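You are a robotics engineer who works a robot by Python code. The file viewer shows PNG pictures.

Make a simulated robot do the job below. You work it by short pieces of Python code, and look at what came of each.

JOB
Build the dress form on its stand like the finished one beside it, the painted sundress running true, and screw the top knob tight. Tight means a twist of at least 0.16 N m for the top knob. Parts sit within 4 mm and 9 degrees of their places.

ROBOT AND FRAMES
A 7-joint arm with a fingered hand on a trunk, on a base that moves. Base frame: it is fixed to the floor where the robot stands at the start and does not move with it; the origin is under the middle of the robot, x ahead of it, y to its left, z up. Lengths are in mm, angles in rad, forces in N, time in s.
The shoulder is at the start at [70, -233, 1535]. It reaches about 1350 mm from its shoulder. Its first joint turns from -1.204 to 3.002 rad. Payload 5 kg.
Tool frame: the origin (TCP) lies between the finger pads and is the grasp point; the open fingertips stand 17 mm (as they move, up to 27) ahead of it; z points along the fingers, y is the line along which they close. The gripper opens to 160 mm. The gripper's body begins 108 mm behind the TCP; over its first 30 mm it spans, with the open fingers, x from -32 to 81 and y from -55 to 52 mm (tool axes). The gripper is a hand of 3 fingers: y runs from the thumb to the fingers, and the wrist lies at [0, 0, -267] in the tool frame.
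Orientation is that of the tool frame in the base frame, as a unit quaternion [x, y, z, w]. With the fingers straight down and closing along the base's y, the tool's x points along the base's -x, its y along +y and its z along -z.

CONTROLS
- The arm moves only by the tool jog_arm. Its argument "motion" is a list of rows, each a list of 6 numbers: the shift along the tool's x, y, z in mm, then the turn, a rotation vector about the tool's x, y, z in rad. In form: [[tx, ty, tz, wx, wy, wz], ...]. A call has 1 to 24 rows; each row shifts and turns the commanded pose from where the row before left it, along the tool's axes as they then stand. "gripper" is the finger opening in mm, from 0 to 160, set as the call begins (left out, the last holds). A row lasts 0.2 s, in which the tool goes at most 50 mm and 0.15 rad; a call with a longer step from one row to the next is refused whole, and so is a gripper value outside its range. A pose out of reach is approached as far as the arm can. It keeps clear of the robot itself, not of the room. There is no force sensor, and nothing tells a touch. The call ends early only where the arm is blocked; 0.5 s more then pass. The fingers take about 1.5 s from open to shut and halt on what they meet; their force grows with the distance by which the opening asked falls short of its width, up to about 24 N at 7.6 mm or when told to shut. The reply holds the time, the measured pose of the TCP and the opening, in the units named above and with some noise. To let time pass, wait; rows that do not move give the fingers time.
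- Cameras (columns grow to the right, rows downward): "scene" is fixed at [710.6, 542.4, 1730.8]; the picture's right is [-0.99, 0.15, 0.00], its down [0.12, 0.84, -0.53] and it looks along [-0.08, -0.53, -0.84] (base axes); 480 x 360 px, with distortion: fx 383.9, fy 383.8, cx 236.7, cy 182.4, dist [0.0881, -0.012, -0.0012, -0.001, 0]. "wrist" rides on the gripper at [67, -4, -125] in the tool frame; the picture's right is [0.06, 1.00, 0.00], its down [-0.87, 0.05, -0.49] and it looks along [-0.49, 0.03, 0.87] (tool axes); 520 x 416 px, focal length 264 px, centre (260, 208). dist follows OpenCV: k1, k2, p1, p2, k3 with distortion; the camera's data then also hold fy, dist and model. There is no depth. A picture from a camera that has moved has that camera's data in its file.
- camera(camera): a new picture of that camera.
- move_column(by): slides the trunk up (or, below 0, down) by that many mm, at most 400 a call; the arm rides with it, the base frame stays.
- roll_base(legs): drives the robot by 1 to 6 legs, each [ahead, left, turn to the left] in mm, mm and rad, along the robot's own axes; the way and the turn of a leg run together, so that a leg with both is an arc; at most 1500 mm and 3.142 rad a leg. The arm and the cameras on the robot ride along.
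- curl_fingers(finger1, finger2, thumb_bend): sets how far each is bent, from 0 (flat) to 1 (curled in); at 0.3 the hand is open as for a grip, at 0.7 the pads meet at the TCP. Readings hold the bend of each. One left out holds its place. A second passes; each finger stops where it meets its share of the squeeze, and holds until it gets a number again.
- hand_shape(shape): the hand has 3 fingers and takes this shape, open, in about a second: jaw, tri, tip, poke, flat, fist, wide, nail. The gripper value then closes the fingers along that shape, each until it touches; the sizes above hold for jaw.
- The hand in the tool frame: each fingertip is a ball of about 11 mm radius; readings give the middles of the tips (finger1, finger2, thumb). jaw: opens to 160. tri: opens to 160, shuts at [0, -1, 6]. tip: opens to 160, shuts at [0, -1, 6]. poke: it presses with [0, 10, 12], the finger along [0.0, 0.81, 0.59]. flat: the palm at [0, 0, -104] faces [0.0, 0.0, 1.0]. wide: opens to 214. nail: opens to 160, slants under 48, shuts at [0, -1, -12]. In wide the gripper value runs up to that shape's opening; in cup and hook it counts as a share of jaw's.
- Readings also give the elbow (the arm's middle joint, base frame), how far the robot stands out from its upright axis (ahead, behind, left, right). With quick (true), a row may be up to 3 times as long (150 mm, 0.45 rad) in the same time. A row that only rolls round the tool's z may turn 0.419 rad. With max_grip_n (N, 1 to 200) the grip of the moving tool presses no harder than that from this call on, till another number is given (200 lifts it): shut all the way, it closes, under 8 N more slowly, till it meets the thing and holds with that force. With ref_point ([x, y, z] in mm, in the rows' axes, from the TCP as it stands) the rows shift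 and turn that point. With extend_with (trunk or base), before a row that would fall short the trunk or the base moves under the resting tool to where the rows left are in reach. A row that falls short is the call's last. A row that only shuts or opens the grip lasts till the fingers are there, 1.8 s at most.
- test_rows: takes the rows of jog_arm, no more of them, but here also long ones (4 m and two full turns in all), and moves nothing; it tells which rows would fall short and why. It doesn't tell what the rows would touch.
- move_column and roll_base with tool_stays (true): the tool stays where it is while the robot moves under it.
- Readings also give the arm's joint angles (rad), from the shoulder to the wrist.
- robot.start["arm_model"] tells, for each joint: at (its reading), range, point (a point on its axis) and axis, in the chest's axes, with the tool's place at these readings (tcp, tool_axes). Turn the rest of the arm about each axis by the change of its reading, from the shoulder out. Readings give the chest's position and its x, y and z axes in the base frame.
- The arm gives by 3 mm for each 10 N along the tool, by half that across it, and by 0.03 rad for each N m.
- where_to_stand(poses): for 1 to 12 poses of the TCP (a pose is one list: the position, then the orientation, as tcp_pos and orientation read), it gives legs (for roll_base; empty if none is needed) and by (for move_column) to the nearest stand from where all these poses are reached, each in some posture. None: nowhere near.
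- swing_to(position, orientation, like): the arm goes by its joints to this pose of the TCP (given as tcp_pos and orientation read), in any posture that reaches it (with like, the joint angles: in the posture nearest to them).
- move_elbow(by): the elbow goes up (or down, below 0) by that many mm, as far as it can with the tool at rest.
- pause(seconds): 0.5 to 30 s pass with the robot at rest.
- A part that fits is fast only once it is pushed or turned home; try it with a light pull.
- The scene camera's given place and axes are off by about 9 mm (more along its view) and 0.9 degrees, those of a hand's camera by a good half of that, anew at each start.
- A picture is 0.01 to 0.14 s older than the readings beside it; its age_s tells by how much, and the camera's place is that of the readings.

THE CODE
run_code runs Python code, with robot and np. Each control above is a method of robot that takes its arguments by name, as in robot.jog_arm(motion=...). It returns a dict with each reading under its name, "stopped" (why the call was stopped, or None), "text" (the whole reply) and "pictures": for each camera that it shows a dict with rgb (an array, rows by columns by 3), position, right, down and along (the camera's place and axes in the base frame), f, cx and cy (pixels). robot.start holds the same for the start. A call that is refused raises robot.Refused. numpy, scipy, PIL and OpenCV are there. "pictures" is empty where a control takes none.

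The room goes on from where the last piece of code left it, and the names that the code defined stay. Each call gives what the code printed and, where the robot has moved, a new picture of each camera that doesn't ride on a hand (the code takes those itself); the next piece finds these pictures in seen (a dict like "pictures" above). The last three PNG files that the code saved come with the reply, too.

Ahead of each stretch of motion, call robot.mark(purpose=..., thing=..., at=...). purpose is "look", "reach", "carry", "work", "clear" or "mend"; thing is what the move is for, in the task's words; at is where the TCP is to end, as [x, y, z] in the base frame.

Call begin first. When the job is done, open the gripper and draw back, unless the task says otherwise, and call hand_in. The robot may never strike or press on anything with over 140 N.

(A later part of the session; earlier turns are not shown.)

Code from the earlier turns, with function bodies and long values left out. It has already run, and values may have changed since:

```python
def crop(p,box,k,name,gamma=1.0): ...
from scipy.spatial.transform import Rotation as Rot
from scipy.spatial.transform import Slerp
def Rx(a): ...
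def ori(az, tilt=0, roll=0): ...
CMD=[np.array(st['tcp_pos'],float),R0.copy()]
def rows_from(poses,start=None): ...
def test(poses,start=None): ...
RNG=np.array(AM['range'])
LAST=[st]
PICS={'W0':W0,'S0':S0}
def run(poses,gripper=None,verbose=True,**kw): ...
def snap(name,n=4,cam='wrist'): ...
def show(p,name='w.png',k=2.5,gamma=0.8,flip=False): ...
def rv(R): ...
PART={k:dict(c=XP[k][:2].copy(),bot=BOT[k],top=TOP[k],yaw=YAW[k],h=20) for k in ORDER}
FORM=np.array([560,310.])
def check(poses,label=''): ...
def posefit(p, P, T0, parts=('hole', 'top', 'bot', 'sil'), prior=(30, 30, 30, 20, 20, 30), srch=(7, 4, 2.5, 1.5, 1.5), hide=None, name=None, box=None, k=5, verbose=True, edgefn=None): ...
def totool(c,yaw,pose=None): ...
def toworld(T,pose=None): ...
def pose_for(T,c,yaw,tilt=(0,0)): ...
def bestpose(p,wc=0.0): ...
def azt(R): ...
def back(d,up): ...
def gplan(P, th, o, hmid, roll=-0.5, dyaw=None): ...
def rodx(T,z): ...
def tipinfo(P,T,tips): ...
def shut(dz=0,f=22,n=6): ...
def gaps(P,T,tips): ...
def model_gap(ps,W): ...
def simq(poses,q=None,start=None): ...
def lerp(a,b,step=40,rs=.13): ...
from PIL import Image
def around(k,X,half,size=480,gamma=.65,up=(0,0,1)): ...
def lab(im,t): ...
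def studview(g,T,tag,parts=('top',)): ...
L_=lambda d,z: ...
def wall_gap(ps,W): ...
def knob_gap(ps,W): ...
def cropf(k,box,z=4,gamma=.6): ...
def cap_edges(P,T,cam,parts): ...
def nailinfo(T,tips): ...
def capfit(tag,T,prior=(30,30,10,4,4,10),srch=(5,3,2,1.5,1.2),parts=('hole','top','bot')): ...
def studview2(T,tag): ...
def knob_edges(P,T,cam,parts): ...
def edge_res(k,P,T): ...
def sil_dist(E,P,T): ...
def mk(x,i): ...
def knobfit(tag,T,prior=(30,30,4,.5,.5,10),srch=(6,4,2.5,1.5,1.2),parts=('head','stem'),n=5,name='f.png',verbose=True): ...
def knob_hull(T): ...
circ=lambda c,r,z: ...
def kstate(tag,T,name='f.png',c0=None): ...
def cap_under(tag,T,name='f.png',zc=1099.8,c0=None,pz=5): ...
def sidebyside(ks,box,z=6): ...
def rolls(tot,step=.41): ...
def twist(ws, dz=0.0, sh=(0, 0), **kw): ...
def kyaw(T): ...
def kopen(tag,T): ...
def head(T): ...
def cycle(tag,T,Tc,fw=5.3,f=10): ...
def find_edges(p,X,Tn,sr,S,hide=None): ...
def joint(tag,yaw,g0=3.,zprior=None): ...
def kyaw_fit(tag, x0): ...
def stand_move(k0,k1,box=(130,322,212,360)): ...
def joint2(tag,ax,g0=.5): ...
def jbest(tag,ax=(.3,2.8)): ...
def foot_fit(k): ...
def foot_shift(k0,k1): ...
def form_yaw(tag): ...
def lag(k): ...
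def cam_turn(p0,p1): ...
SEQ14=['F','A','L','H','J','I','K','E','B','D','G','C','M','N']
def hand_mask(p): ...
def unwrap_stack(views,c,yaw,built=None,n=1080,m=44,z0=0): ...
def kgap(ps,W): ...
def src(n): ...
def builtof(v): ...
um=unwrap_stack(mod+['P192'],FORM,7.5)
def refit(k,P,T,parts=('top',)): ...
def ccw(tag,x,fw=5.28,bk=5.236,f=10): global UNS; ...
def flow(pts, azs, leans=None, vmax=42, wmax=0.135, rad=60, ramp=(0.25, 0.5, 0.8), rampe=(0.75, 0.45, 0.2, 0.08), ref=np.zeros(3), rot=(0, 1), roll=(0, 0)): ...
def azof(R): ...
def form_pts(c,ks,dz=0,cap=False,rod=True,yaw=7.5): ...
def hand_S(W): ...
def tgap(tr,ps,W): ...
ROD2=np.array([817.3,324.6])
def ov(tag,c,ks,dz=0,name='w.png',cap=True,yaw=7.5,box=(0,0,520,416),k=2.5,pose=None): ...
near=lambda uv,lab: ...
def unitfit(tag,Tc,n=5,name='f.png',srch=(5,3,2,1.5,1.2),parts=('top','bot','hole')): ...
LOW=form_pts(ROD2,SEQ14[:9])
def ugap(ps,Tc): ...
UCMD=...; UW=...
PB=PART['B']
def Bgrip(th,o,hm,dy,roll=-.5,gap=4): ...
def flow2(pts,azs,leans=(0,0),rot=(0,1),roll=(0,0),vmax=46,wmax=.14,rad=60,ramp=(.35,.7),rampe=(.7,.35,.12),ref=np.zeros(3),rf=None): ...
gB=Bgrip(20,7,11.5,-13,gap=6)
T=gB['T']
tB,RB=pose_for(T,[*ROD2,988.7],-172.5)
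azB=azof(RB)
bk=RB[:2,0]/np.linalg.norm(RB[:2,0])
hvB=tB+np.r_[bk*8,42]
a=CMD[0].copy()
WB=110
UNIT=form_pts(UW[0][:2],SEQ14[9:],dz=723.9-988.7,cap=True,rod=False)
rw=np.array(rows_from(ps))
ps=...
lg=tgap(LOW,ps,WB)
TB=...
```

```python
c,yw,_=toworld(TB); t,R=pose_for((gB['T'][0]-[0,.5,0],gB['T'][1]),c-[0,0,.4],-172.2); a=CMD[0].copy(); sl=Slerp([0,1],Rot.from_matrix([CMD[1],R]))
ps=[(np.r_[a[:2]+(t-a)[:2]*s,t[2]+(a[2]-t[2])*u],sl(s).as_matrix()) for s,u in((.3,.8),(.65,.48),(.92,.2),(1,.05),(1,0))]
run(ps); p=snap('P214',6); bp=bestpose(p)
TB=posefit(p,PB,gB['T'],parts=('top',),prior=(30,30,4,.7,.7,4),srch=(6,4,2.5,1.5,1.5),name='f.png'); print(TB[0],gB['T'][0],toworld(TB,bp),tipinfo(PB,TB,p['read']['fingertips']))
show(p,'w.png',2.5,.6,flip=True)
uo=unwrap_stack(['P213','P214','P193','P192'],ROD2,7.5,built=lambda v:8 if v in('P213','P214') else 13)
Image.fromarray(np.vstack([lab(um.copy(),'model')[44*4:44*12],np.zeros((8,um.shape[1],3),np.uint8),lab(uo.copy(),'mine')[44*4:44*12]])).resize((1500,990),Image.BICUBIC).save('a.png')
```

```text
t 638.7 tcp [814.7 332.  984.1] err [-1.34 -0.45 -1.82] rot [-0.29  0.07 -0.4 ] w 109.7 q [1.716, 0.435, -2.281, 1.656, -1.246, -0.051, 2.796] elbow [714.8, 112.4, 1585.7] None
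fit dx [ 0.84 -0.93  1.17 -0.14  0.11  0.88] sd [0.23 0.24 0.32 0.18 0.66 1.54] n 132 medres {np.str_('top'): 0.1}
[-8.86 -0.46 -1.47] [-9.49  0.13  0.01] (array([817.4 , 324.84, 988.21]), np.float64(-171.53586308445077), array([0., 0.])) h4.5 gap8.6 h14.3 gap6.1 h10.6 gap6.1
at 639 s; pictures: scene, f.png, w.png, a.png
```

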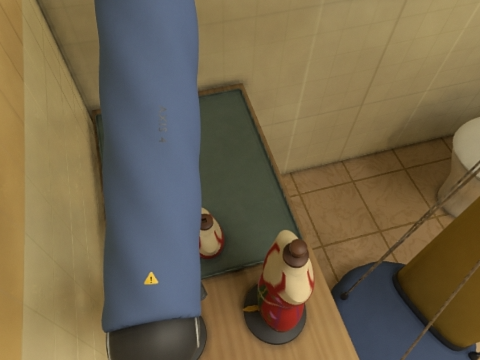

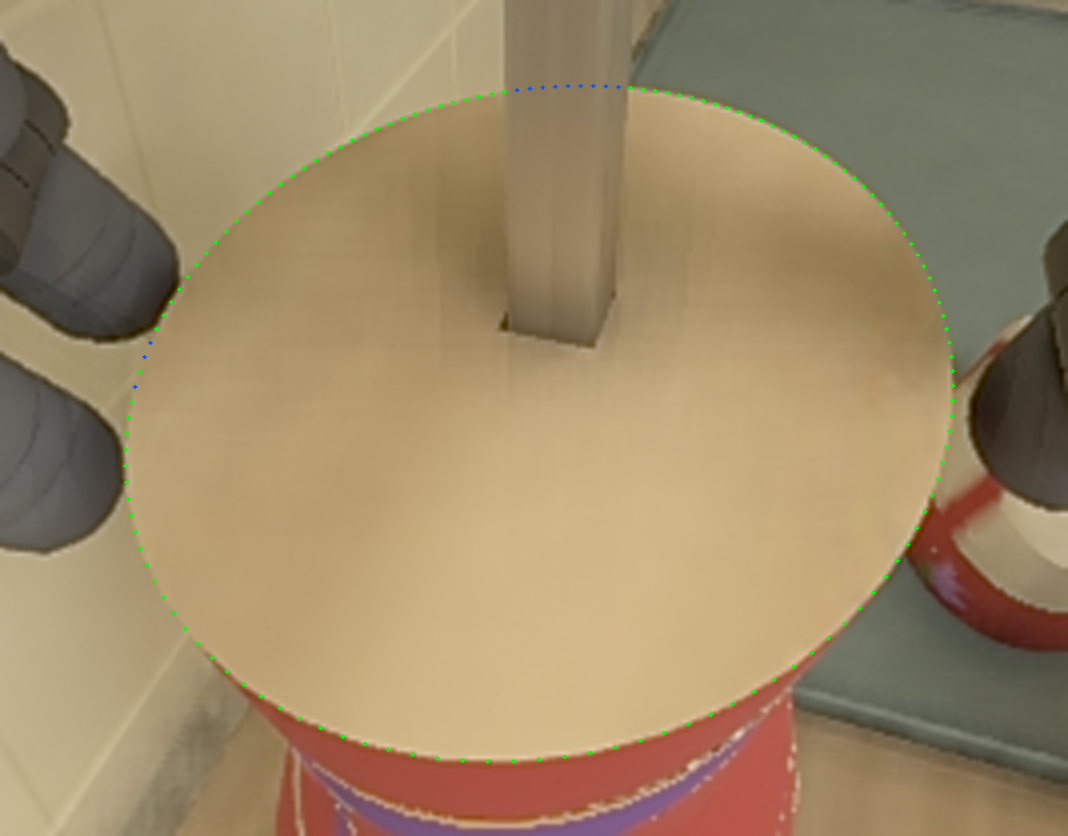

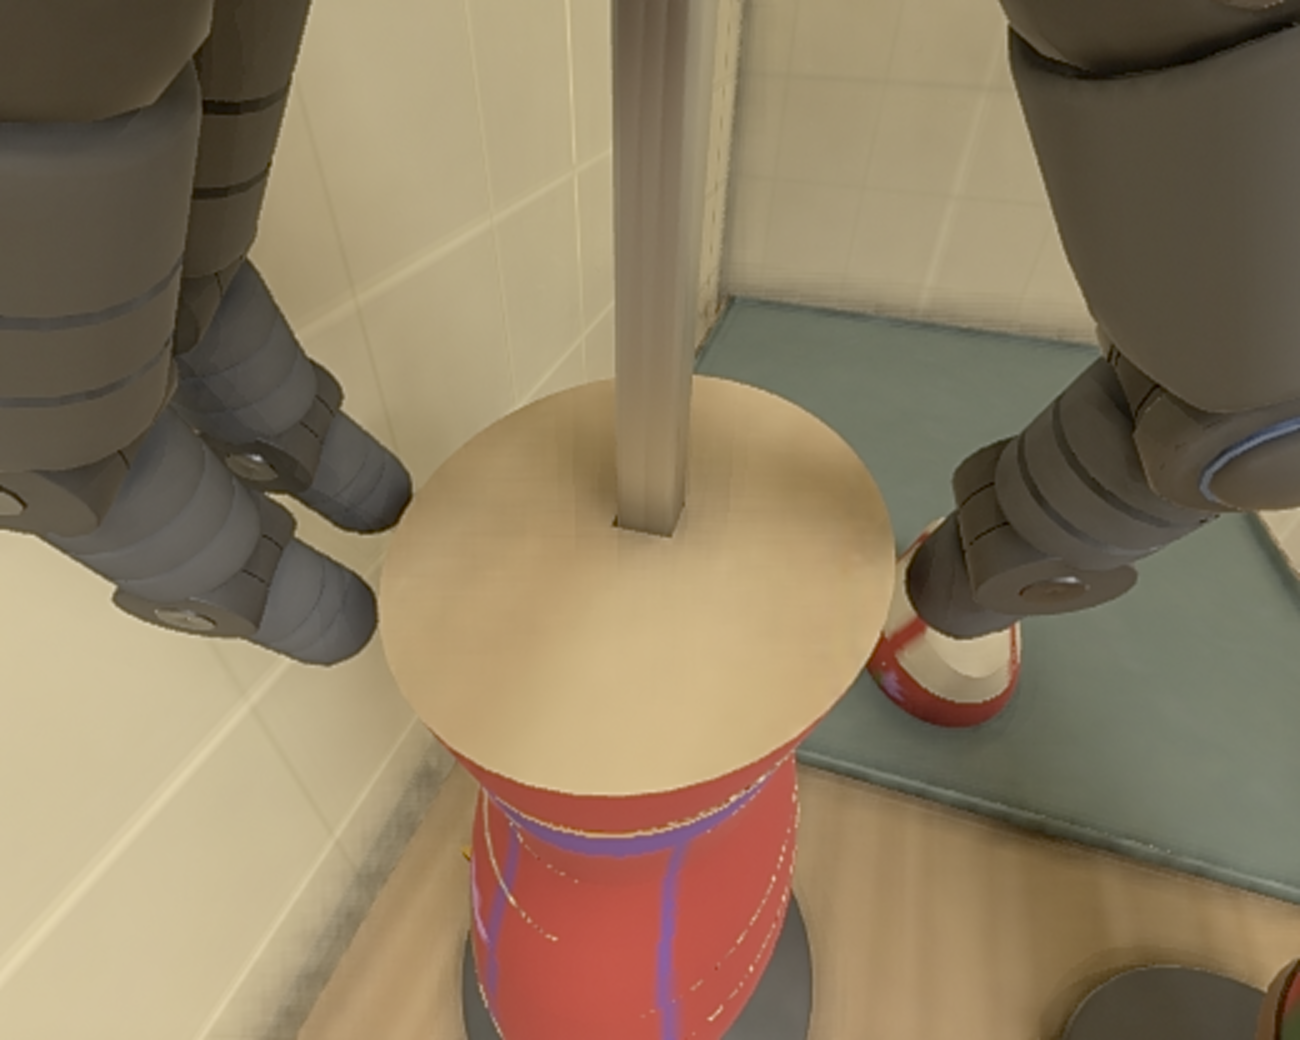

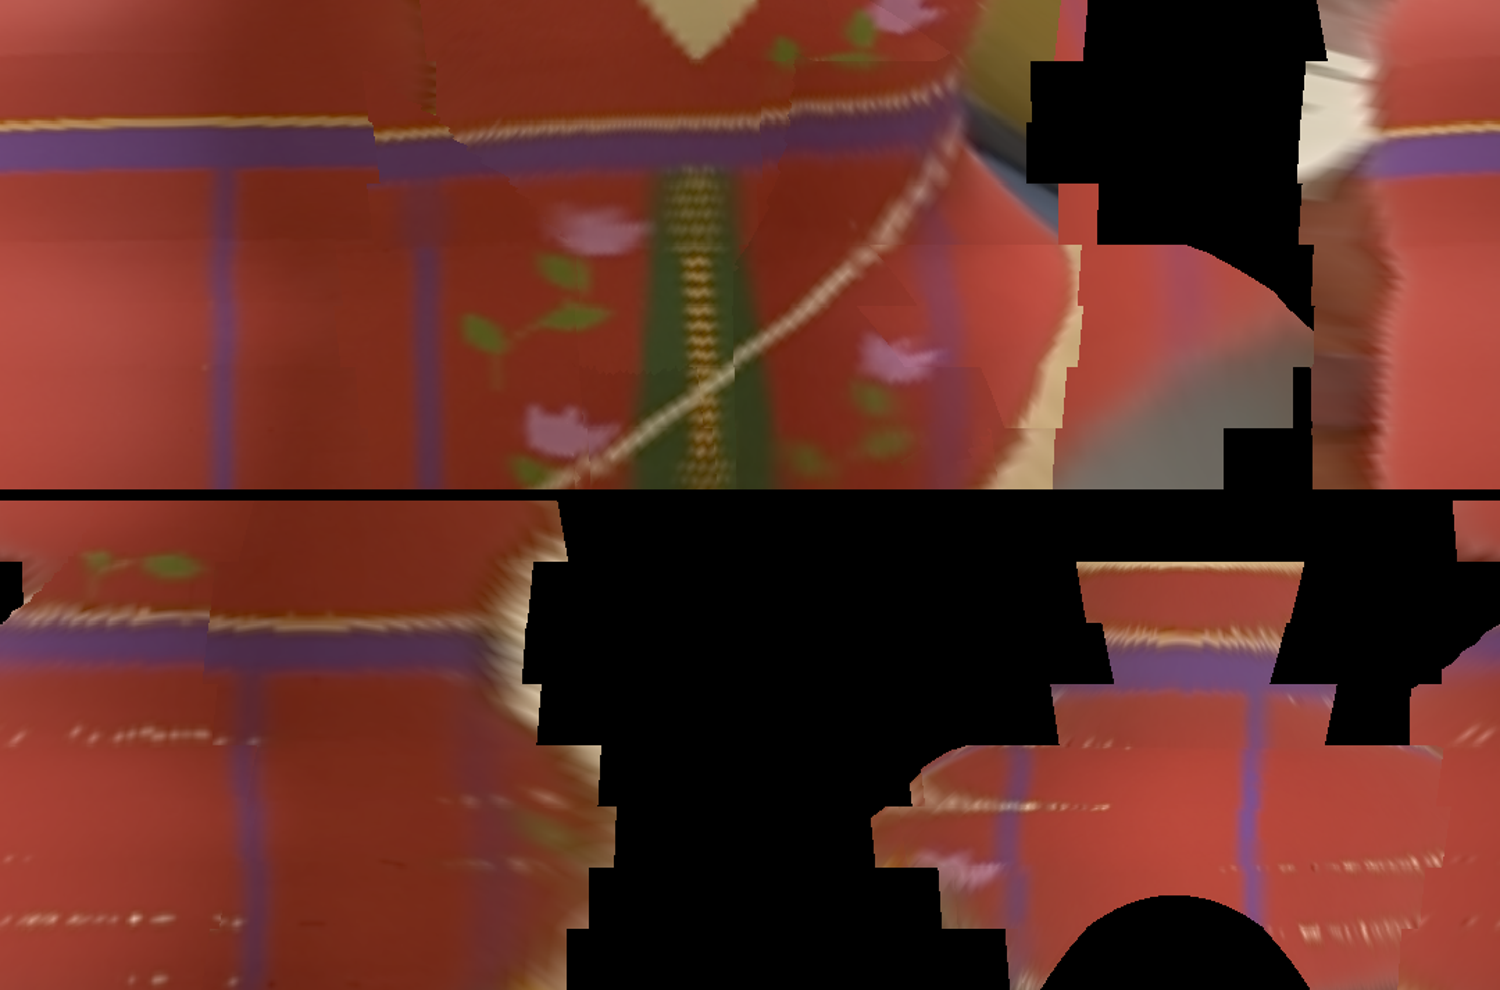

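```python
XE=np.r_[PART['E']['c'],731]
ims=[lab(around(k,XE,68,480,.55),k) for k in ('P98','P100b','P67','P22','P119','P2')]
Image.fromarray(np.vstack([np.hstack(ims[:3]),np.hstack(ims[3:])])).save('a.png')
Xm=np.r_[FORM,940]
ims=[lab(around(k,Xm,80,640,.6),k) for k in ('P209','P180')]
Image.fromarray(np.hstack(ims)).save('b.png')
```

```text
at 639 s; pictures: a.png, b.png
```

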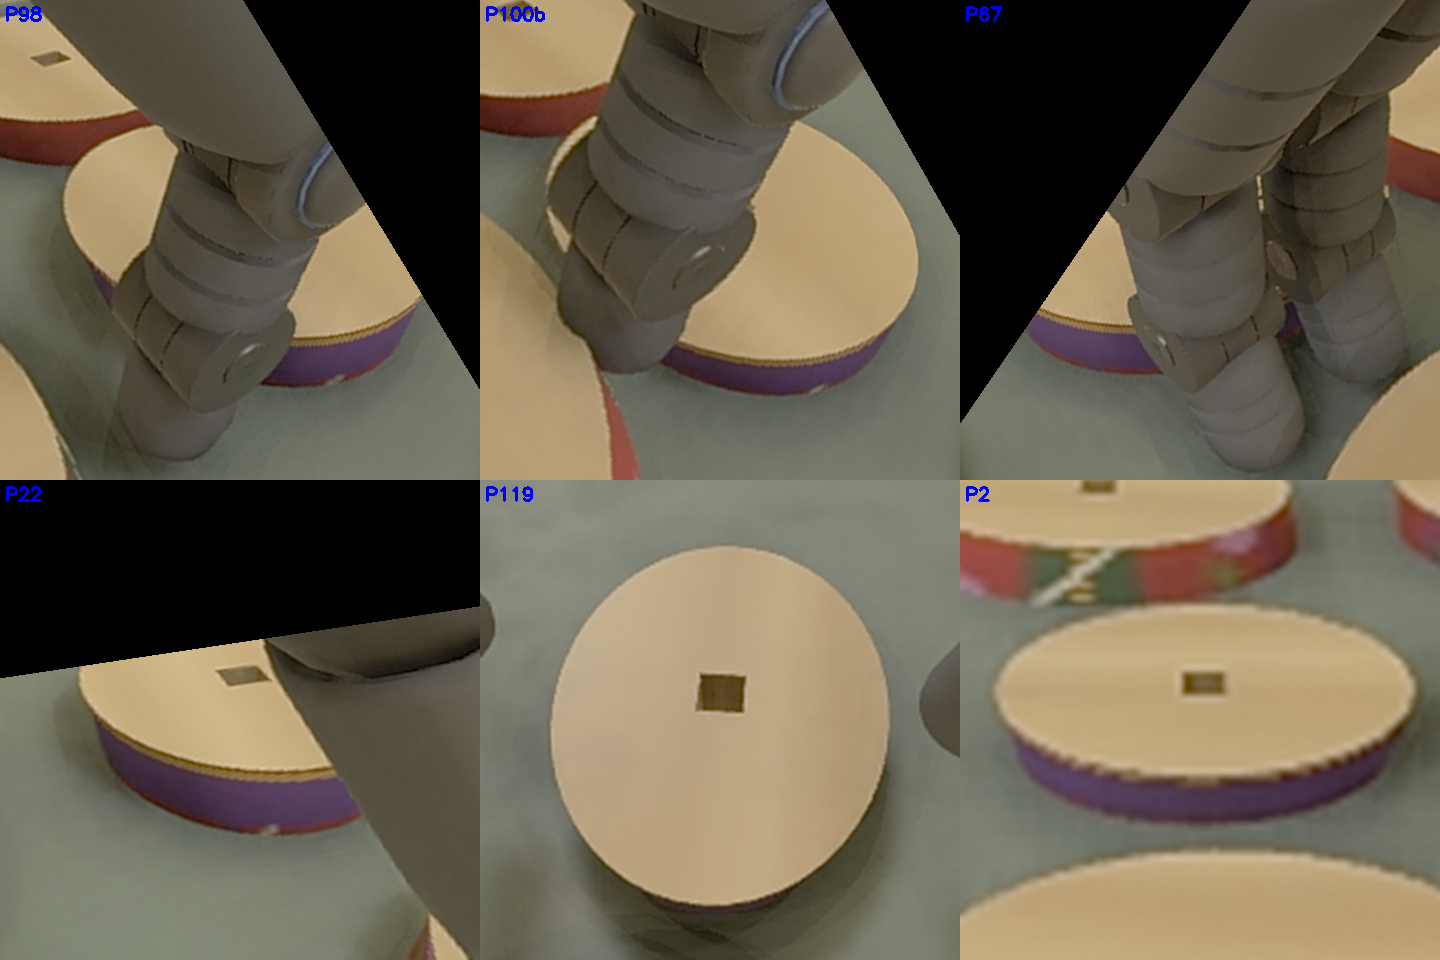

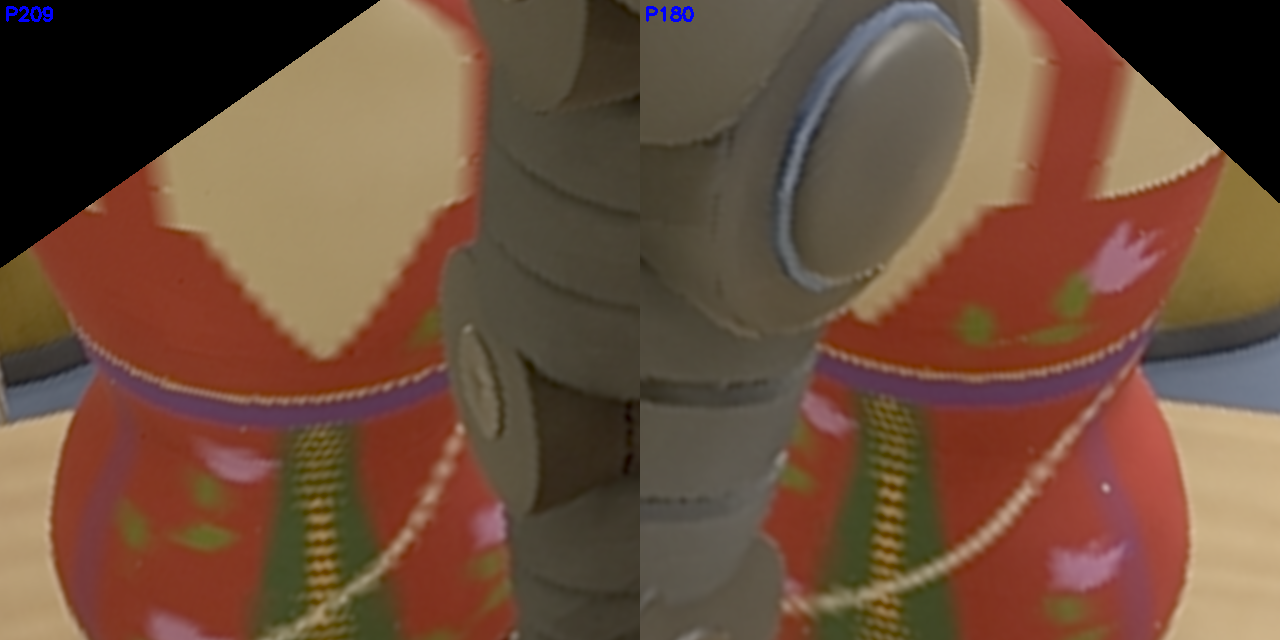

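```python
r=shut(1.6,22,6); p=snap('P215',4)
def Bfit(tag,T,n=4,parts=('top',),srch=(4,2.5,1.5,1.5),prior=(30,30,4,3,3,4)):
    p=snap('P'+tag,n) if n else PICS['P'+tag]; bp=bestpose(p); T=posefit(p,PB,T,parts=parts,prior=prior,srch=srch,name='f.png',verbose=False)
    print(tag,'T',T[0].round(2),'world',[np.round(v,1) for v in toworld(T,bp)],tipinfo(PB,T,p['read']['fingertips']),'rod x at palm %.1f'%rodx(T,-104)[0]); return T
TB=Bfit('215',TB,0)
if gaps(PB,TB,r['fingertips']).max()<-1.5:
    a=CMD[0].copy(); robot.mark(purpose='mend',thing='slice that is on back to front',at=[float(v) for v in pose_for(TB,[*ROD2,988.7],7.5)[0]])
    r=run([(a+[0,0,z],CMD[1]) for z in(3,10,20)]); print(r['fingertips']); TB=Bfit('216',TB)
```

```text
t 640.4 tcp [815.5 332.3 985.6] err [-0.54 -0.15 -1.92] rot [-0.29  0.07 -0.4 ] w 89.9 q [1.717, 0.435, -2.279, 1.66, -1.248, -0.051, 2.798] elbow [713.0, 111.3, 1585.8] None
[[15.2, 53.2, 7.7], [-15.1, 55.6, 6.2], [-0.5, -56.8, 5.2]]
215 T [-9.13 -0.7  -0.11] world [array([817.7, 324. , 988.6]), np.float64(-171.4), array([ 0.1, -0. ])] h4.7 gap-2.6 h16.6 gap-3.5 h11.6 gap-3.7 rod x at palm -47.3
t 641.4 tcp [ 814.9  332.6 1007.4] err [-1.14  0.15 -0.12] rot [-0.05  0.06 -0.22] w 87.7 q [1.754, 0.44, -2.281, 1.684, -1.258, -0.03, 2.805] elbow [713.1, 106.4, 1600.4] None
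[[15.0, 52.6, 6.2], [-14.9, 54.6, 5.8], [-0.5, -56.8, 5.2]]
216 T [-9.25 -0.98 -0.66] world [array([ 817.2,  323.5, 1010.6]), np.float64(-171.5), array([ 0.1, -0.5])] h5.4 gap-3.1 h16.3 gap-4.1 h11.1 gap-3.9 rod x at palm -47.9
at 641 s; pictures: scene, f.png
```

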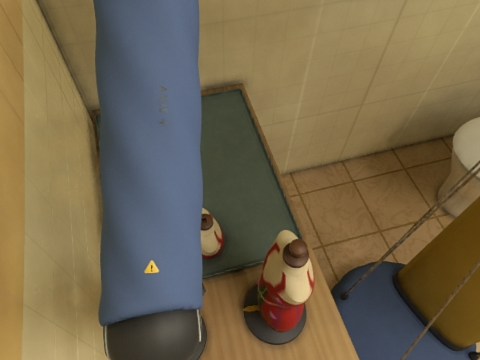

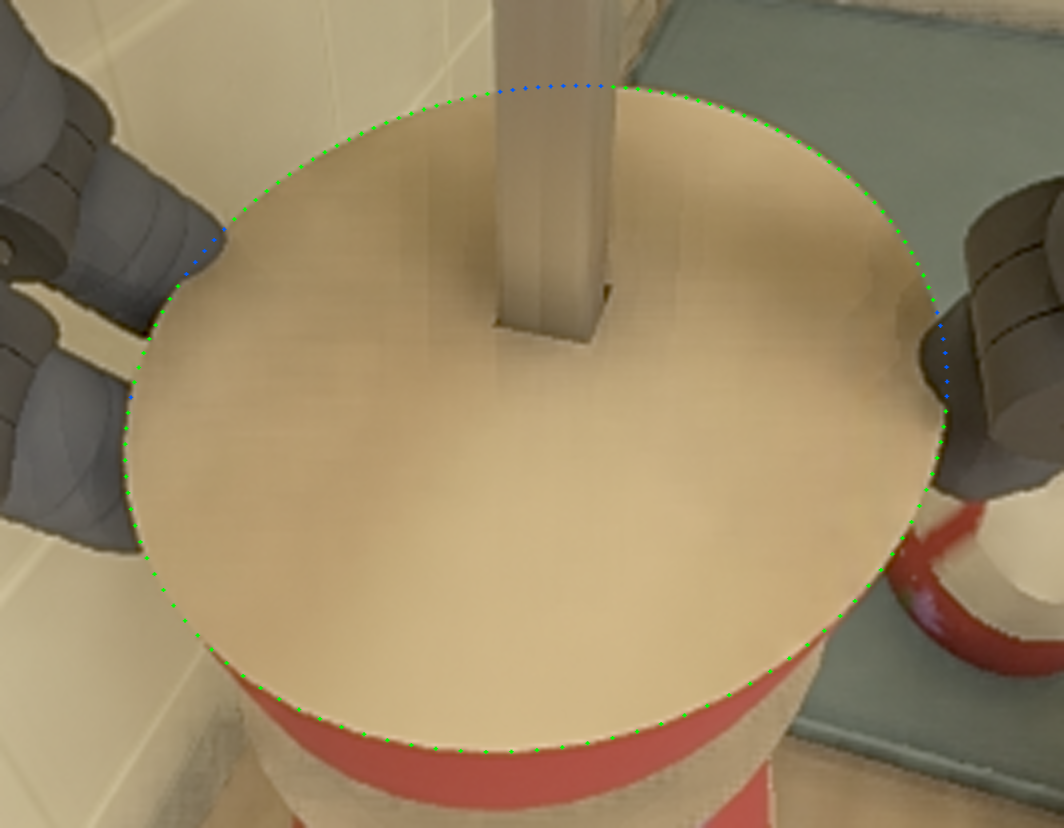

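```python
a=CMD[0].copy(); c=toworld(TB)[0]; H=1146-c[2]
r=run([(a+[0,.3*s,H*s],CMD[1]) for s in(.08,.28,.52,.76,.93,1)]); print(r['fingertips']); TB=Bfit('217',TB,parts=('top','hole'))
```

```text
t 643.1 tcp [ 816.   332.8 1143.2] err [-0.04  0.05  0.98] rot [-0.08  0.22 -0.25] w 87.6 q [1.944, 0.466, -2.26, 1.777, -1.344, 0.106, 2.801] elbow [691.4, 85.2, 1695.7] None
[[15.0, 52.6, 6.2], [-14.9, 54.6, 5.8], [-0.5, -56.8, 5.2]]
217 T [-9.27 -0.97 -0.87] world [array([ 817.8,  325.5, 1146.4]), np.float64(-171.2), array([ 0.4, -0.5])] h5.3 gap-3.0 h16.2 gap-4.1 h10.7 gap-3.8 rod x at palm -48.1
at 643 s; pictures: scene, f.png
```

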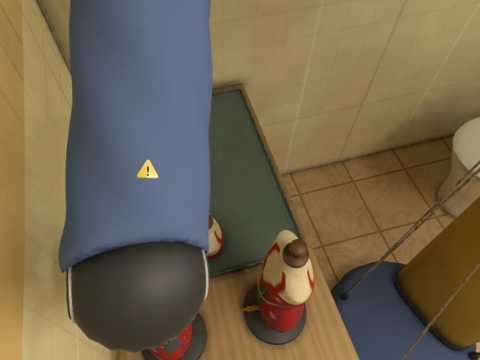

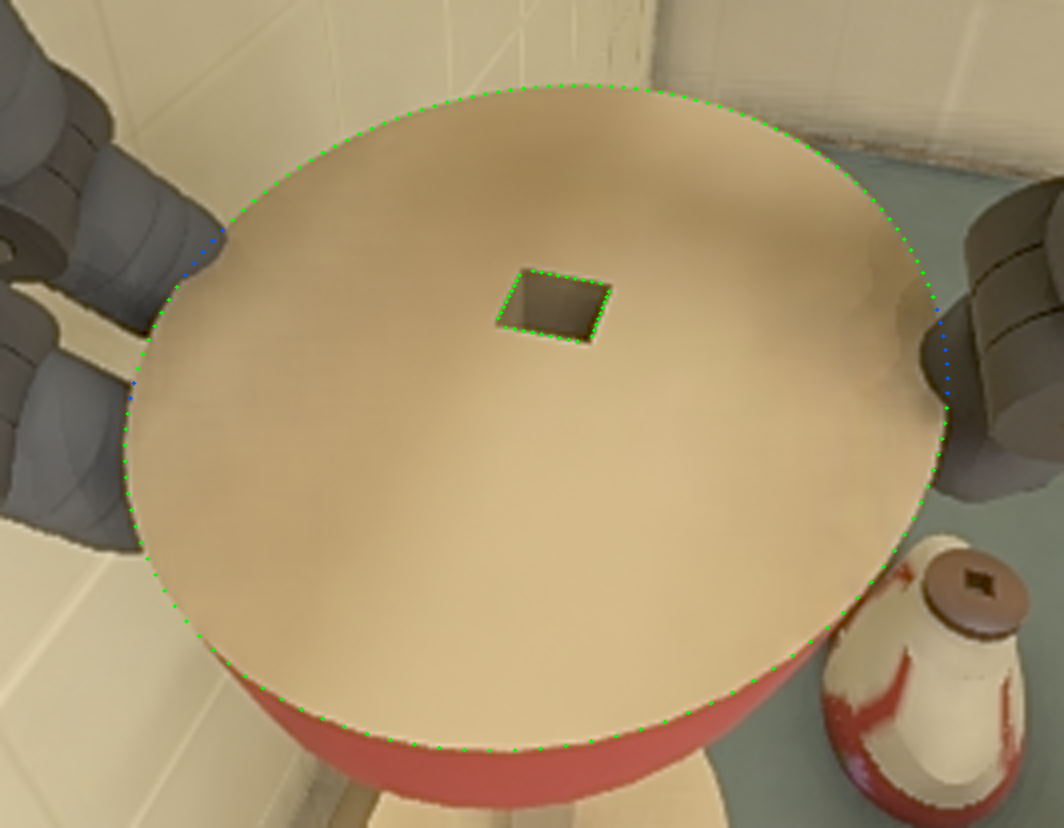

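```python
c,yw,tl=toworld(TB); print(c,yw,tl)
w=np.r_[.4,.8,np.ones(20),.8,.4]; S_=np.cumsum(w)/w.sum()
ps=[pose_for(TB,np.r_[c[:2]*(1-s)+(ROD2+[.3,0])*s,c[2]+3*np.sin(np.pi*s)-3*s],yw+(7.8-yw)*s) for s in S_]
rw=np.array(rows_from(ps)); print(np.linalg.norm(rw[:,3:],axis=1).max(),min(wall_gap(ps,90)),model_gap(ps,90))
if check(ps) and model_gap(ps,90)>40:
    r=run(ps); print(r['fingertips']); TB=Bfit('218',TB,parts=('top','hole')); print(toworld(TB))
```

```text
[ 818.11  324.53 1146.2 ] -171.05231456834665 [ 0.25 -0.6 ]
0.13935543589420896 41 138
 n 24 err 0.0 arm clear [ 70. 227. 251.] hand-model 139 swing 125..134 marg [0.87 0.87 0.04 0.44 0.13 1.58 0.24] qend [ 2.1   0.79 -2.52  1.82 -0.63  0.42 -0.5 ]
    every row is in reach
t 648.3 tcp [ 819.5  315.6 1137.5] err [ 0.01 -0.78 -1.63] rot [-0.06  0.48 -0.2 ] w 87.4 q [1.878, 0.915, -2.133, 1.794, -0.937, 0.337, -0.611] elbow [642.8, -149.2, 1621.6] None
[[15.0, 52.6, 6.2], [-14.9, 54.6, 5.8], [-0.5, -56.8, 5.2]]
218 T [-9.33 -1.01 -1.17] world [array([ 817.9,  324.4, 1141.2]), np.float64(7.3), array([0.2, 0.2])] h4.8 gap-3.0 h15.9 gap-3.9 h10.5 gap-3.8 rod x at palm -48.5
(array([ 817.65,  324.56, 1143.5 ]), np.float64(7.480805964755687), array([-0.01,  0.23]))
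at 648 s; pictures: scene, f.png
```

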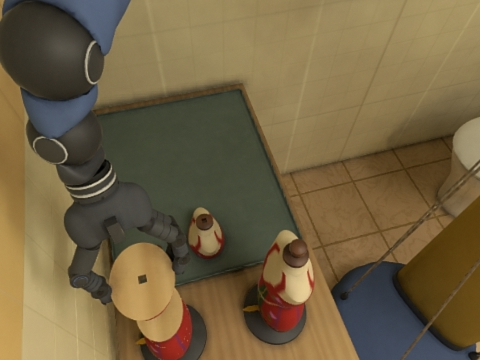

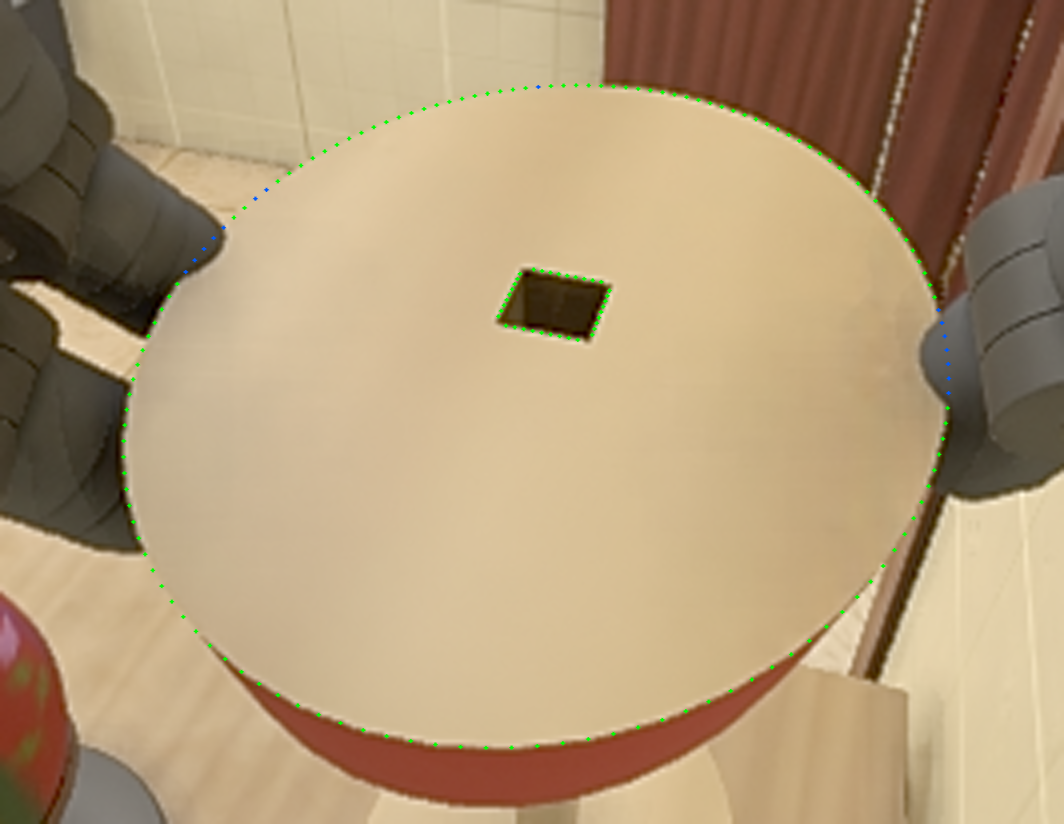

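```python
cr=toworld(TB,bestpose(PICS['P218']))[0]; d=np.r_[np.array([817.35,324.8])-cr[:2],1122.0-cr[2]]; a=CMD[0].copy(); print(d)
r=run([(a+np.r_[d[:2]*min(1,2*s),d[2]*s],CMD[1]) for s in(.35,.75,.95,1)])
TB,cr=studview(gB,TB,'219'); crop(PICS['P219']['rgb'][::-1,::-1],(225,170,295,230),14,'w.png',.5)
```

```text
[ -0.58   0.44 -19.21]
t 649.5 tcp [ 818.1  317.8 1118.8] err [-0.81  0.98 -1.11] rot [-0.13  0.42 -0.37] w 87.4 q [1.85, 0.909, -2.133, 1.785, -0.92, 0.321, -0.616] elbow [648.0, -146.4, 1613.5] None
T [-9.34 -1.01 -1.19] read [ 816.73  326.22 1123.67] 7.3 [0.23 0.29] off [-0.67  2.37] cmd [ 817.08  325.01 1124.31]
at 649 s; pictures: scene, a.png, w.png
```

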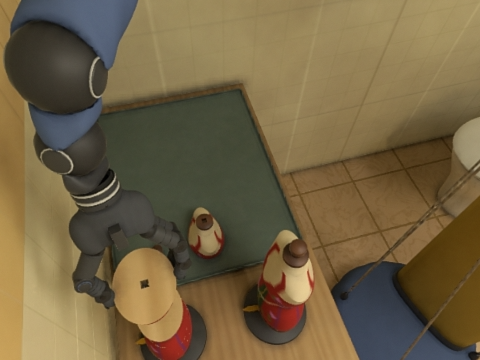

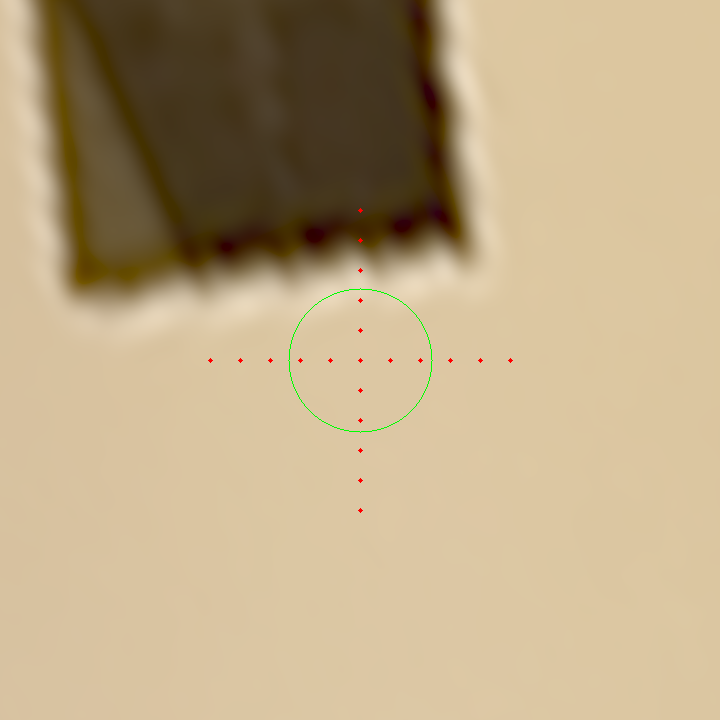

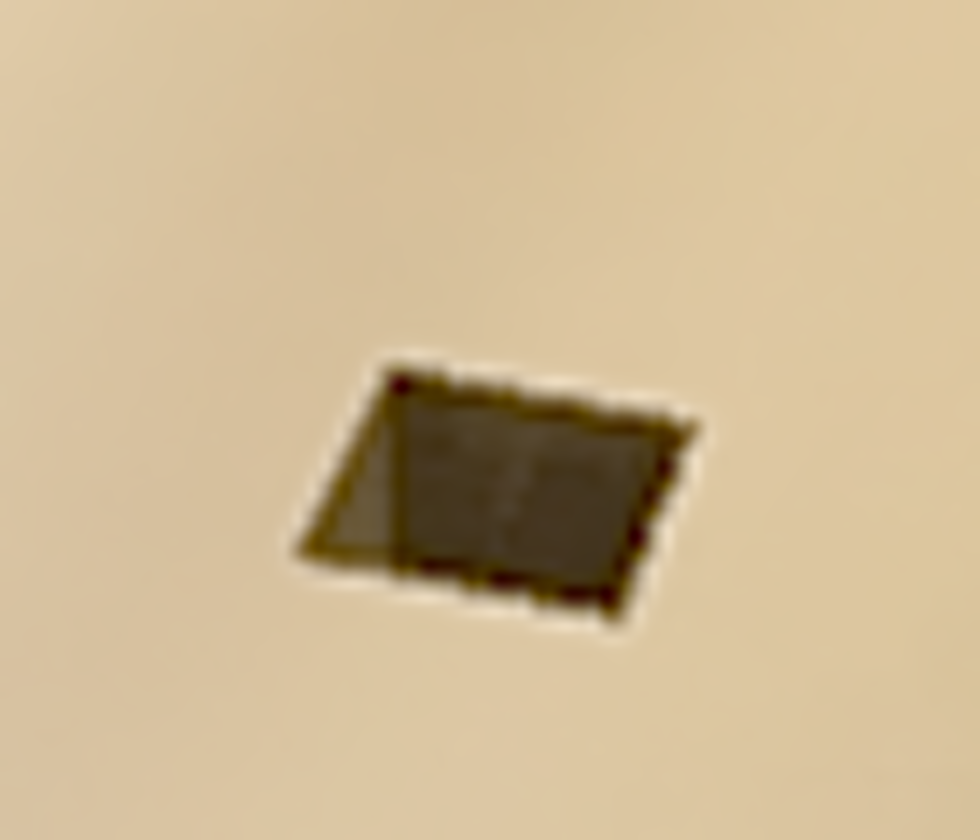

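```python
a=CMD[0].copy(); d=np.array([.4,-1.1,-2.6])
r=run([(a+d*s,CMD[1]) for s in(.7,1)])
TB,cr=studview(gB,TB,'220'); crop(PICS['P220']['rgb'][::-1,::-1],(225,170,295,230),14,'w.png',.5)
```

```text
t 650.2 tcp [ 819.9  315.7 1115.4] err [ 0.59 -0.02 -1.91] rot [-0.13  0.42 -0.37] w 87.4 q [1.847, 0.911, -2.135, 1.784, -0.918, 0.319, -0.618] elbow [647.2, -144.7, 1609.0] None
T [-9.35 -1.01 -1.16] read [ 817.71  324.97 1120.4 ] 7.2 [0.23 0.24] off [0.31 1.12] cmd [ 817.46  323.92 1121.69]
at 650 s; pictures: scene, a.png, w.png
```

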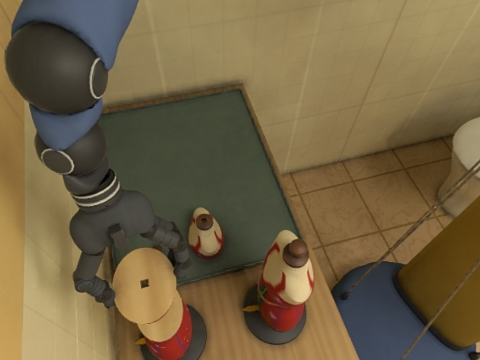

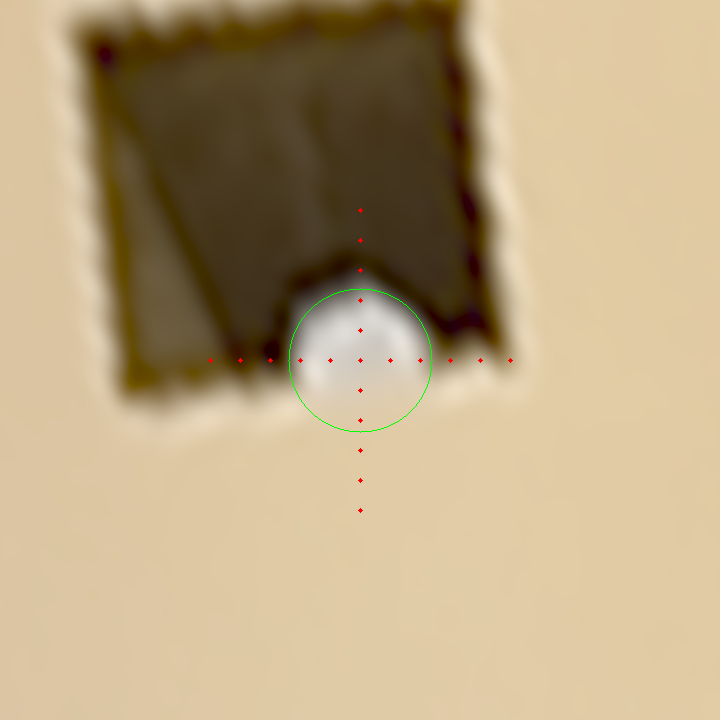

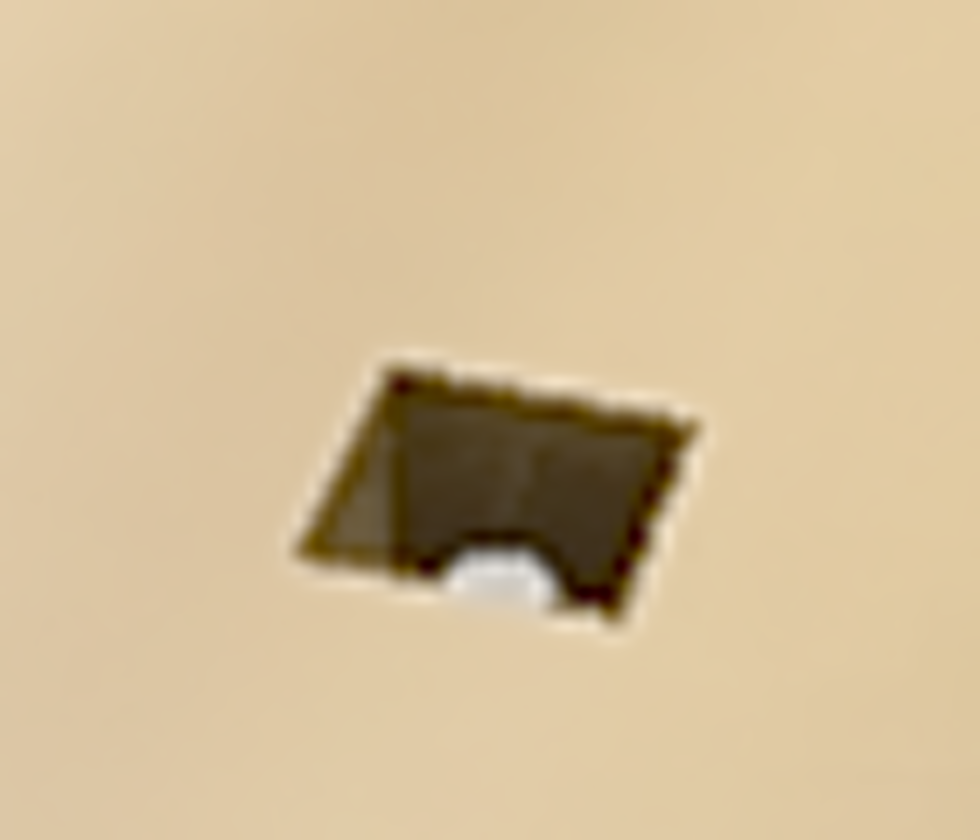

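```python
a=CMD[0].copy()
r=run([(a+[-.1,0,-z],CMD[1]) for z in(2,5,10,18,26)]); T2=Bfit('221',TB); print('shift',T2[0]-TB[0],r['fingertips'])
if np.linalg.norm(T2[0]-TB[0])<1.5:
    TB=T2; zr=toworld(TB,bestpose(PICS['P221']))[0][2]; H=zr-989.6; a=CMD[0].copy()
    r=run([(a+[0,.2*s,-H*s],CMD[1]) for s in(.12,.34,.58,.79,.92,.98,1)]); T2=Bfit('222',TB); print('shift',T2[0]-TB[0],r['fingertips'])
```

```text
t 651.6 tcp [ 818.3  316.5 1090. ] err [-0.91  0.78 -1.31] rot [ 0.03  0.45 -0.38] w 87.1 q [1.805, 0.906, -2.135, 1.772, -0.892, 0.297, -0.632] elbow [653.8, -141.1, 1596.7] None
221 T [-9.42 -1.13 -1.24] world [array([ 817. ,  325.5, 1094.2]), np.float64(7.3), array([ 0.3, -0. ])] h4.9 gap-2.8 h15.8 gap-3.8 h10.4 gap-3.8 rod x at palm -48.1
shift [-0.07 -0.12 -0.08] [[15.0, 52.6, 6.2], [-14.9, 54.6, 5.8], [-0.5, -56.8, 5.2]]
t 653.4 tcp [819.  315.6 986.1] err [-0.21 -0.32 -0.64] rot [ 0.06  0.26 -0.25] w 87.0 q [1.662, 0.867, -2.161, 1.693, -0.777, 0.237, -0.681] elbow [668.0, -118.9, 1543.6] None
222 T [-9.67 -1.33 -1.38] world [array([817. , 325.1, 990.5]), np.float64(7.3), array([ 0.2, -0.1])] h4.7 gap-2.5 h15.9 gap-4.0 h10.2 gap-4.0 rod x at palm -48.1
shift [-0.24 -0.21 -0.14] [[15.0, 52.6, 6.2], [-15.2, 54.2, 5.6], [-0.5, -56.8, 5.2]]
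at 653 s; pictures: scene, f.png
```

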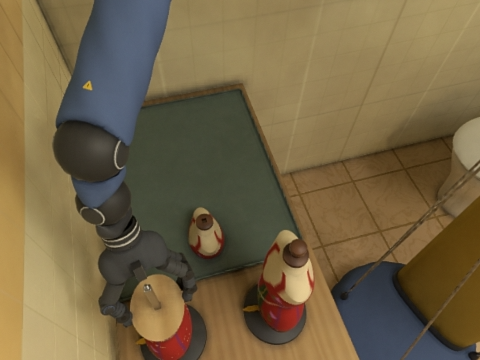

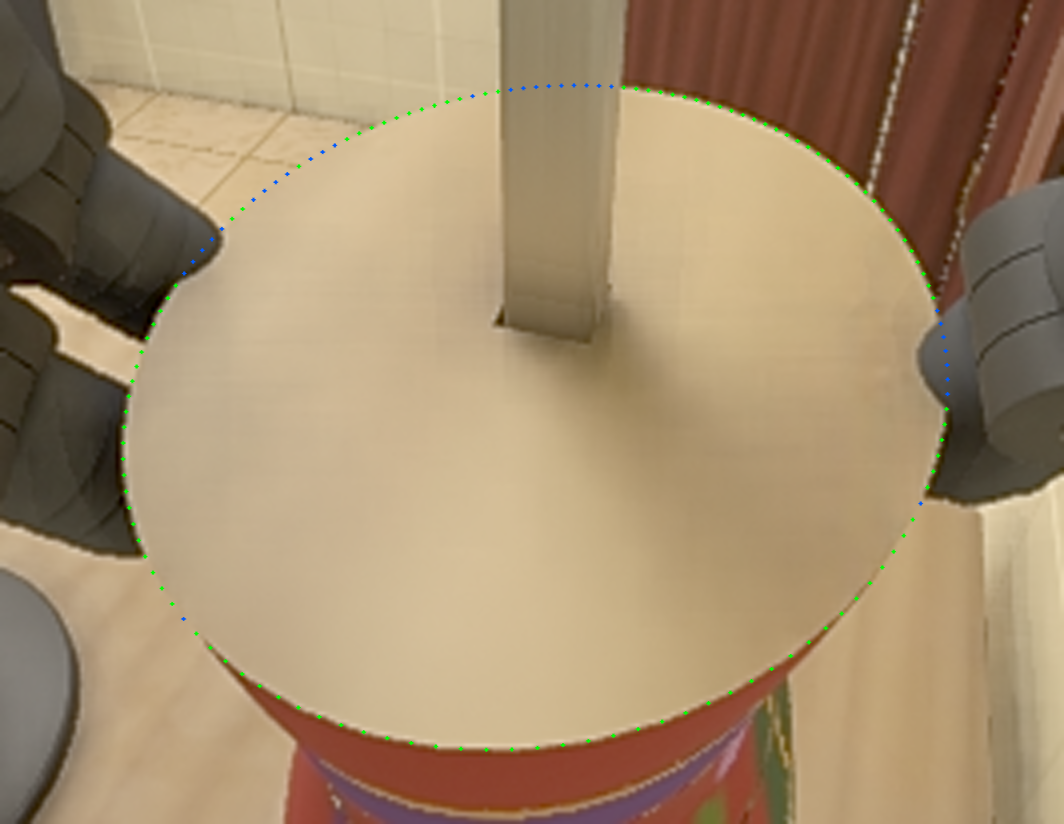

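```python
a=CMD[0].copy(); run([(a-[0,0,1.4],CMD[1])]); 
robot.mark(purpose='mend',thing='upper slices of the dress form',at=[float(v) for v in UCMD[0]])
run([(CMD[0].copy(),CMD[1])],gripper=112,max_grip_n=200)
hvU=UCMD[0]+[0,0,26]; a=CMD[0].copy(); b1=back(95,22)
ps=flow2([a,b1,[722,95,925],[*hvU[:2],850],hvU],(azof(CMD[1]),97.5),(20,0),rot=(.2,.75),roll=(-.5,-.5),rad=(40,60,35))
print(len(ps),np.array([[*t,azof(R)] for t,R in ps]).round()); lg=tgap(LOW,ps,112); ug=tgap(UNIT,ps,112); print(np.array(lg),np.array(ug),min(wall_gap(ps,112)),model_gap(ps,112))
if check(ps) and min(lg[1:])>4 and min(ug)>8:
    run(ps[:3]); p=snap('P223',6); bp=bestpose(p)
    T2=posefit(p,PB,totool([*ROD2,988.7],7.5,bp),parts=('top',),prior=(30,30,10,3,3,4),srch=(4,2.5,1.5,1.5),name='f.png'); print(toworld(T2,bp)); show(p,'w.png',2.5,.6,flip=True); REST=ps[3:]
```

```text
t 653.9 tcp [819.5 316.5 985.4] err [0.29 0.58 0.06] rot [ 0.05  0.29 -0.4 ] w 87.4 q [1.66, 0.866, -2.161, 1.691, -0.777, 0.236, -0.681] elbow [668.0, -118.9, 1543.6] None
t 655.3 tcp [819.8 315.  984. ] err [ 0.59 -0.92 -1.34] rot [-0.06  0.37 -0.48] w 108.6 q [1.66, 0.866, -2.161, 1.689, -0.777, 0.237, -0.682] elbow [669.7, -121.3, 1543.6] None
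13 [[ 824.  302.  989.  110.]
 [ 834.  274.  996.  110.]
 [ 842.  232. 1001.  110.]
 [ 822.  197.  989.  108.]
 [ 795.  169.  971.  106.]
 [ 768.  142.  954.  103.]
 [ 742.  115.  935.  101.]
 [ 721.   93.  906.   98.]
 [ 714.   82.  864.   98.]
 [ 711.   79.  821.   98.]
 [ 711.   79.  790.   98.]
 [ 711.   79.  775.   98.]
 [ 711.   79.  769.   98.]]
[  6.2  12.8  40.9  53.3  70.1  92.  120.4 143.9 149.4 149.7 150.8 151.8 152.2] [216.9 204.6 186.8 155.4 126.3 102.2  84.   63.2  37.3  31.3  20.1  14.1  12.8] 27 127
 n 13 err 0.0 arm clear [ 58. 140. 123.] hand-model 129 swing 121..135 marg [1.24 1.28 0.2  0.59 0.57 1.71 2.2 ] qend [ 1.44  0.98 -2.36  1.75 -0.7  -0.21 -0.61]
    every row is in reach
t 656.4 tcp [ 840.2  230.2 1001.5] err [-1.71 -1.53  0.25] rot [ 0.08  0.43 -0.27] w 108.6 q [1.669, 0.979, -2.138, 1.665, -0.857, 0.272, -0.815] elbow [640.0, -174.9, 1547.6] None
fit dx [-0.52  1.28  0.23  0.39 -0.2  -0.07] sd [0.2  1.2  0.73 0.24 1.09 3.71] n 117 medres {np.str_('top'): 0.08}
(array([816.62, 325.8 , 988.93]), np.float64(7.434113537315135), array([-0.15, -0.41]))
at 656 s; pictures: scene, f.png, w.png
```

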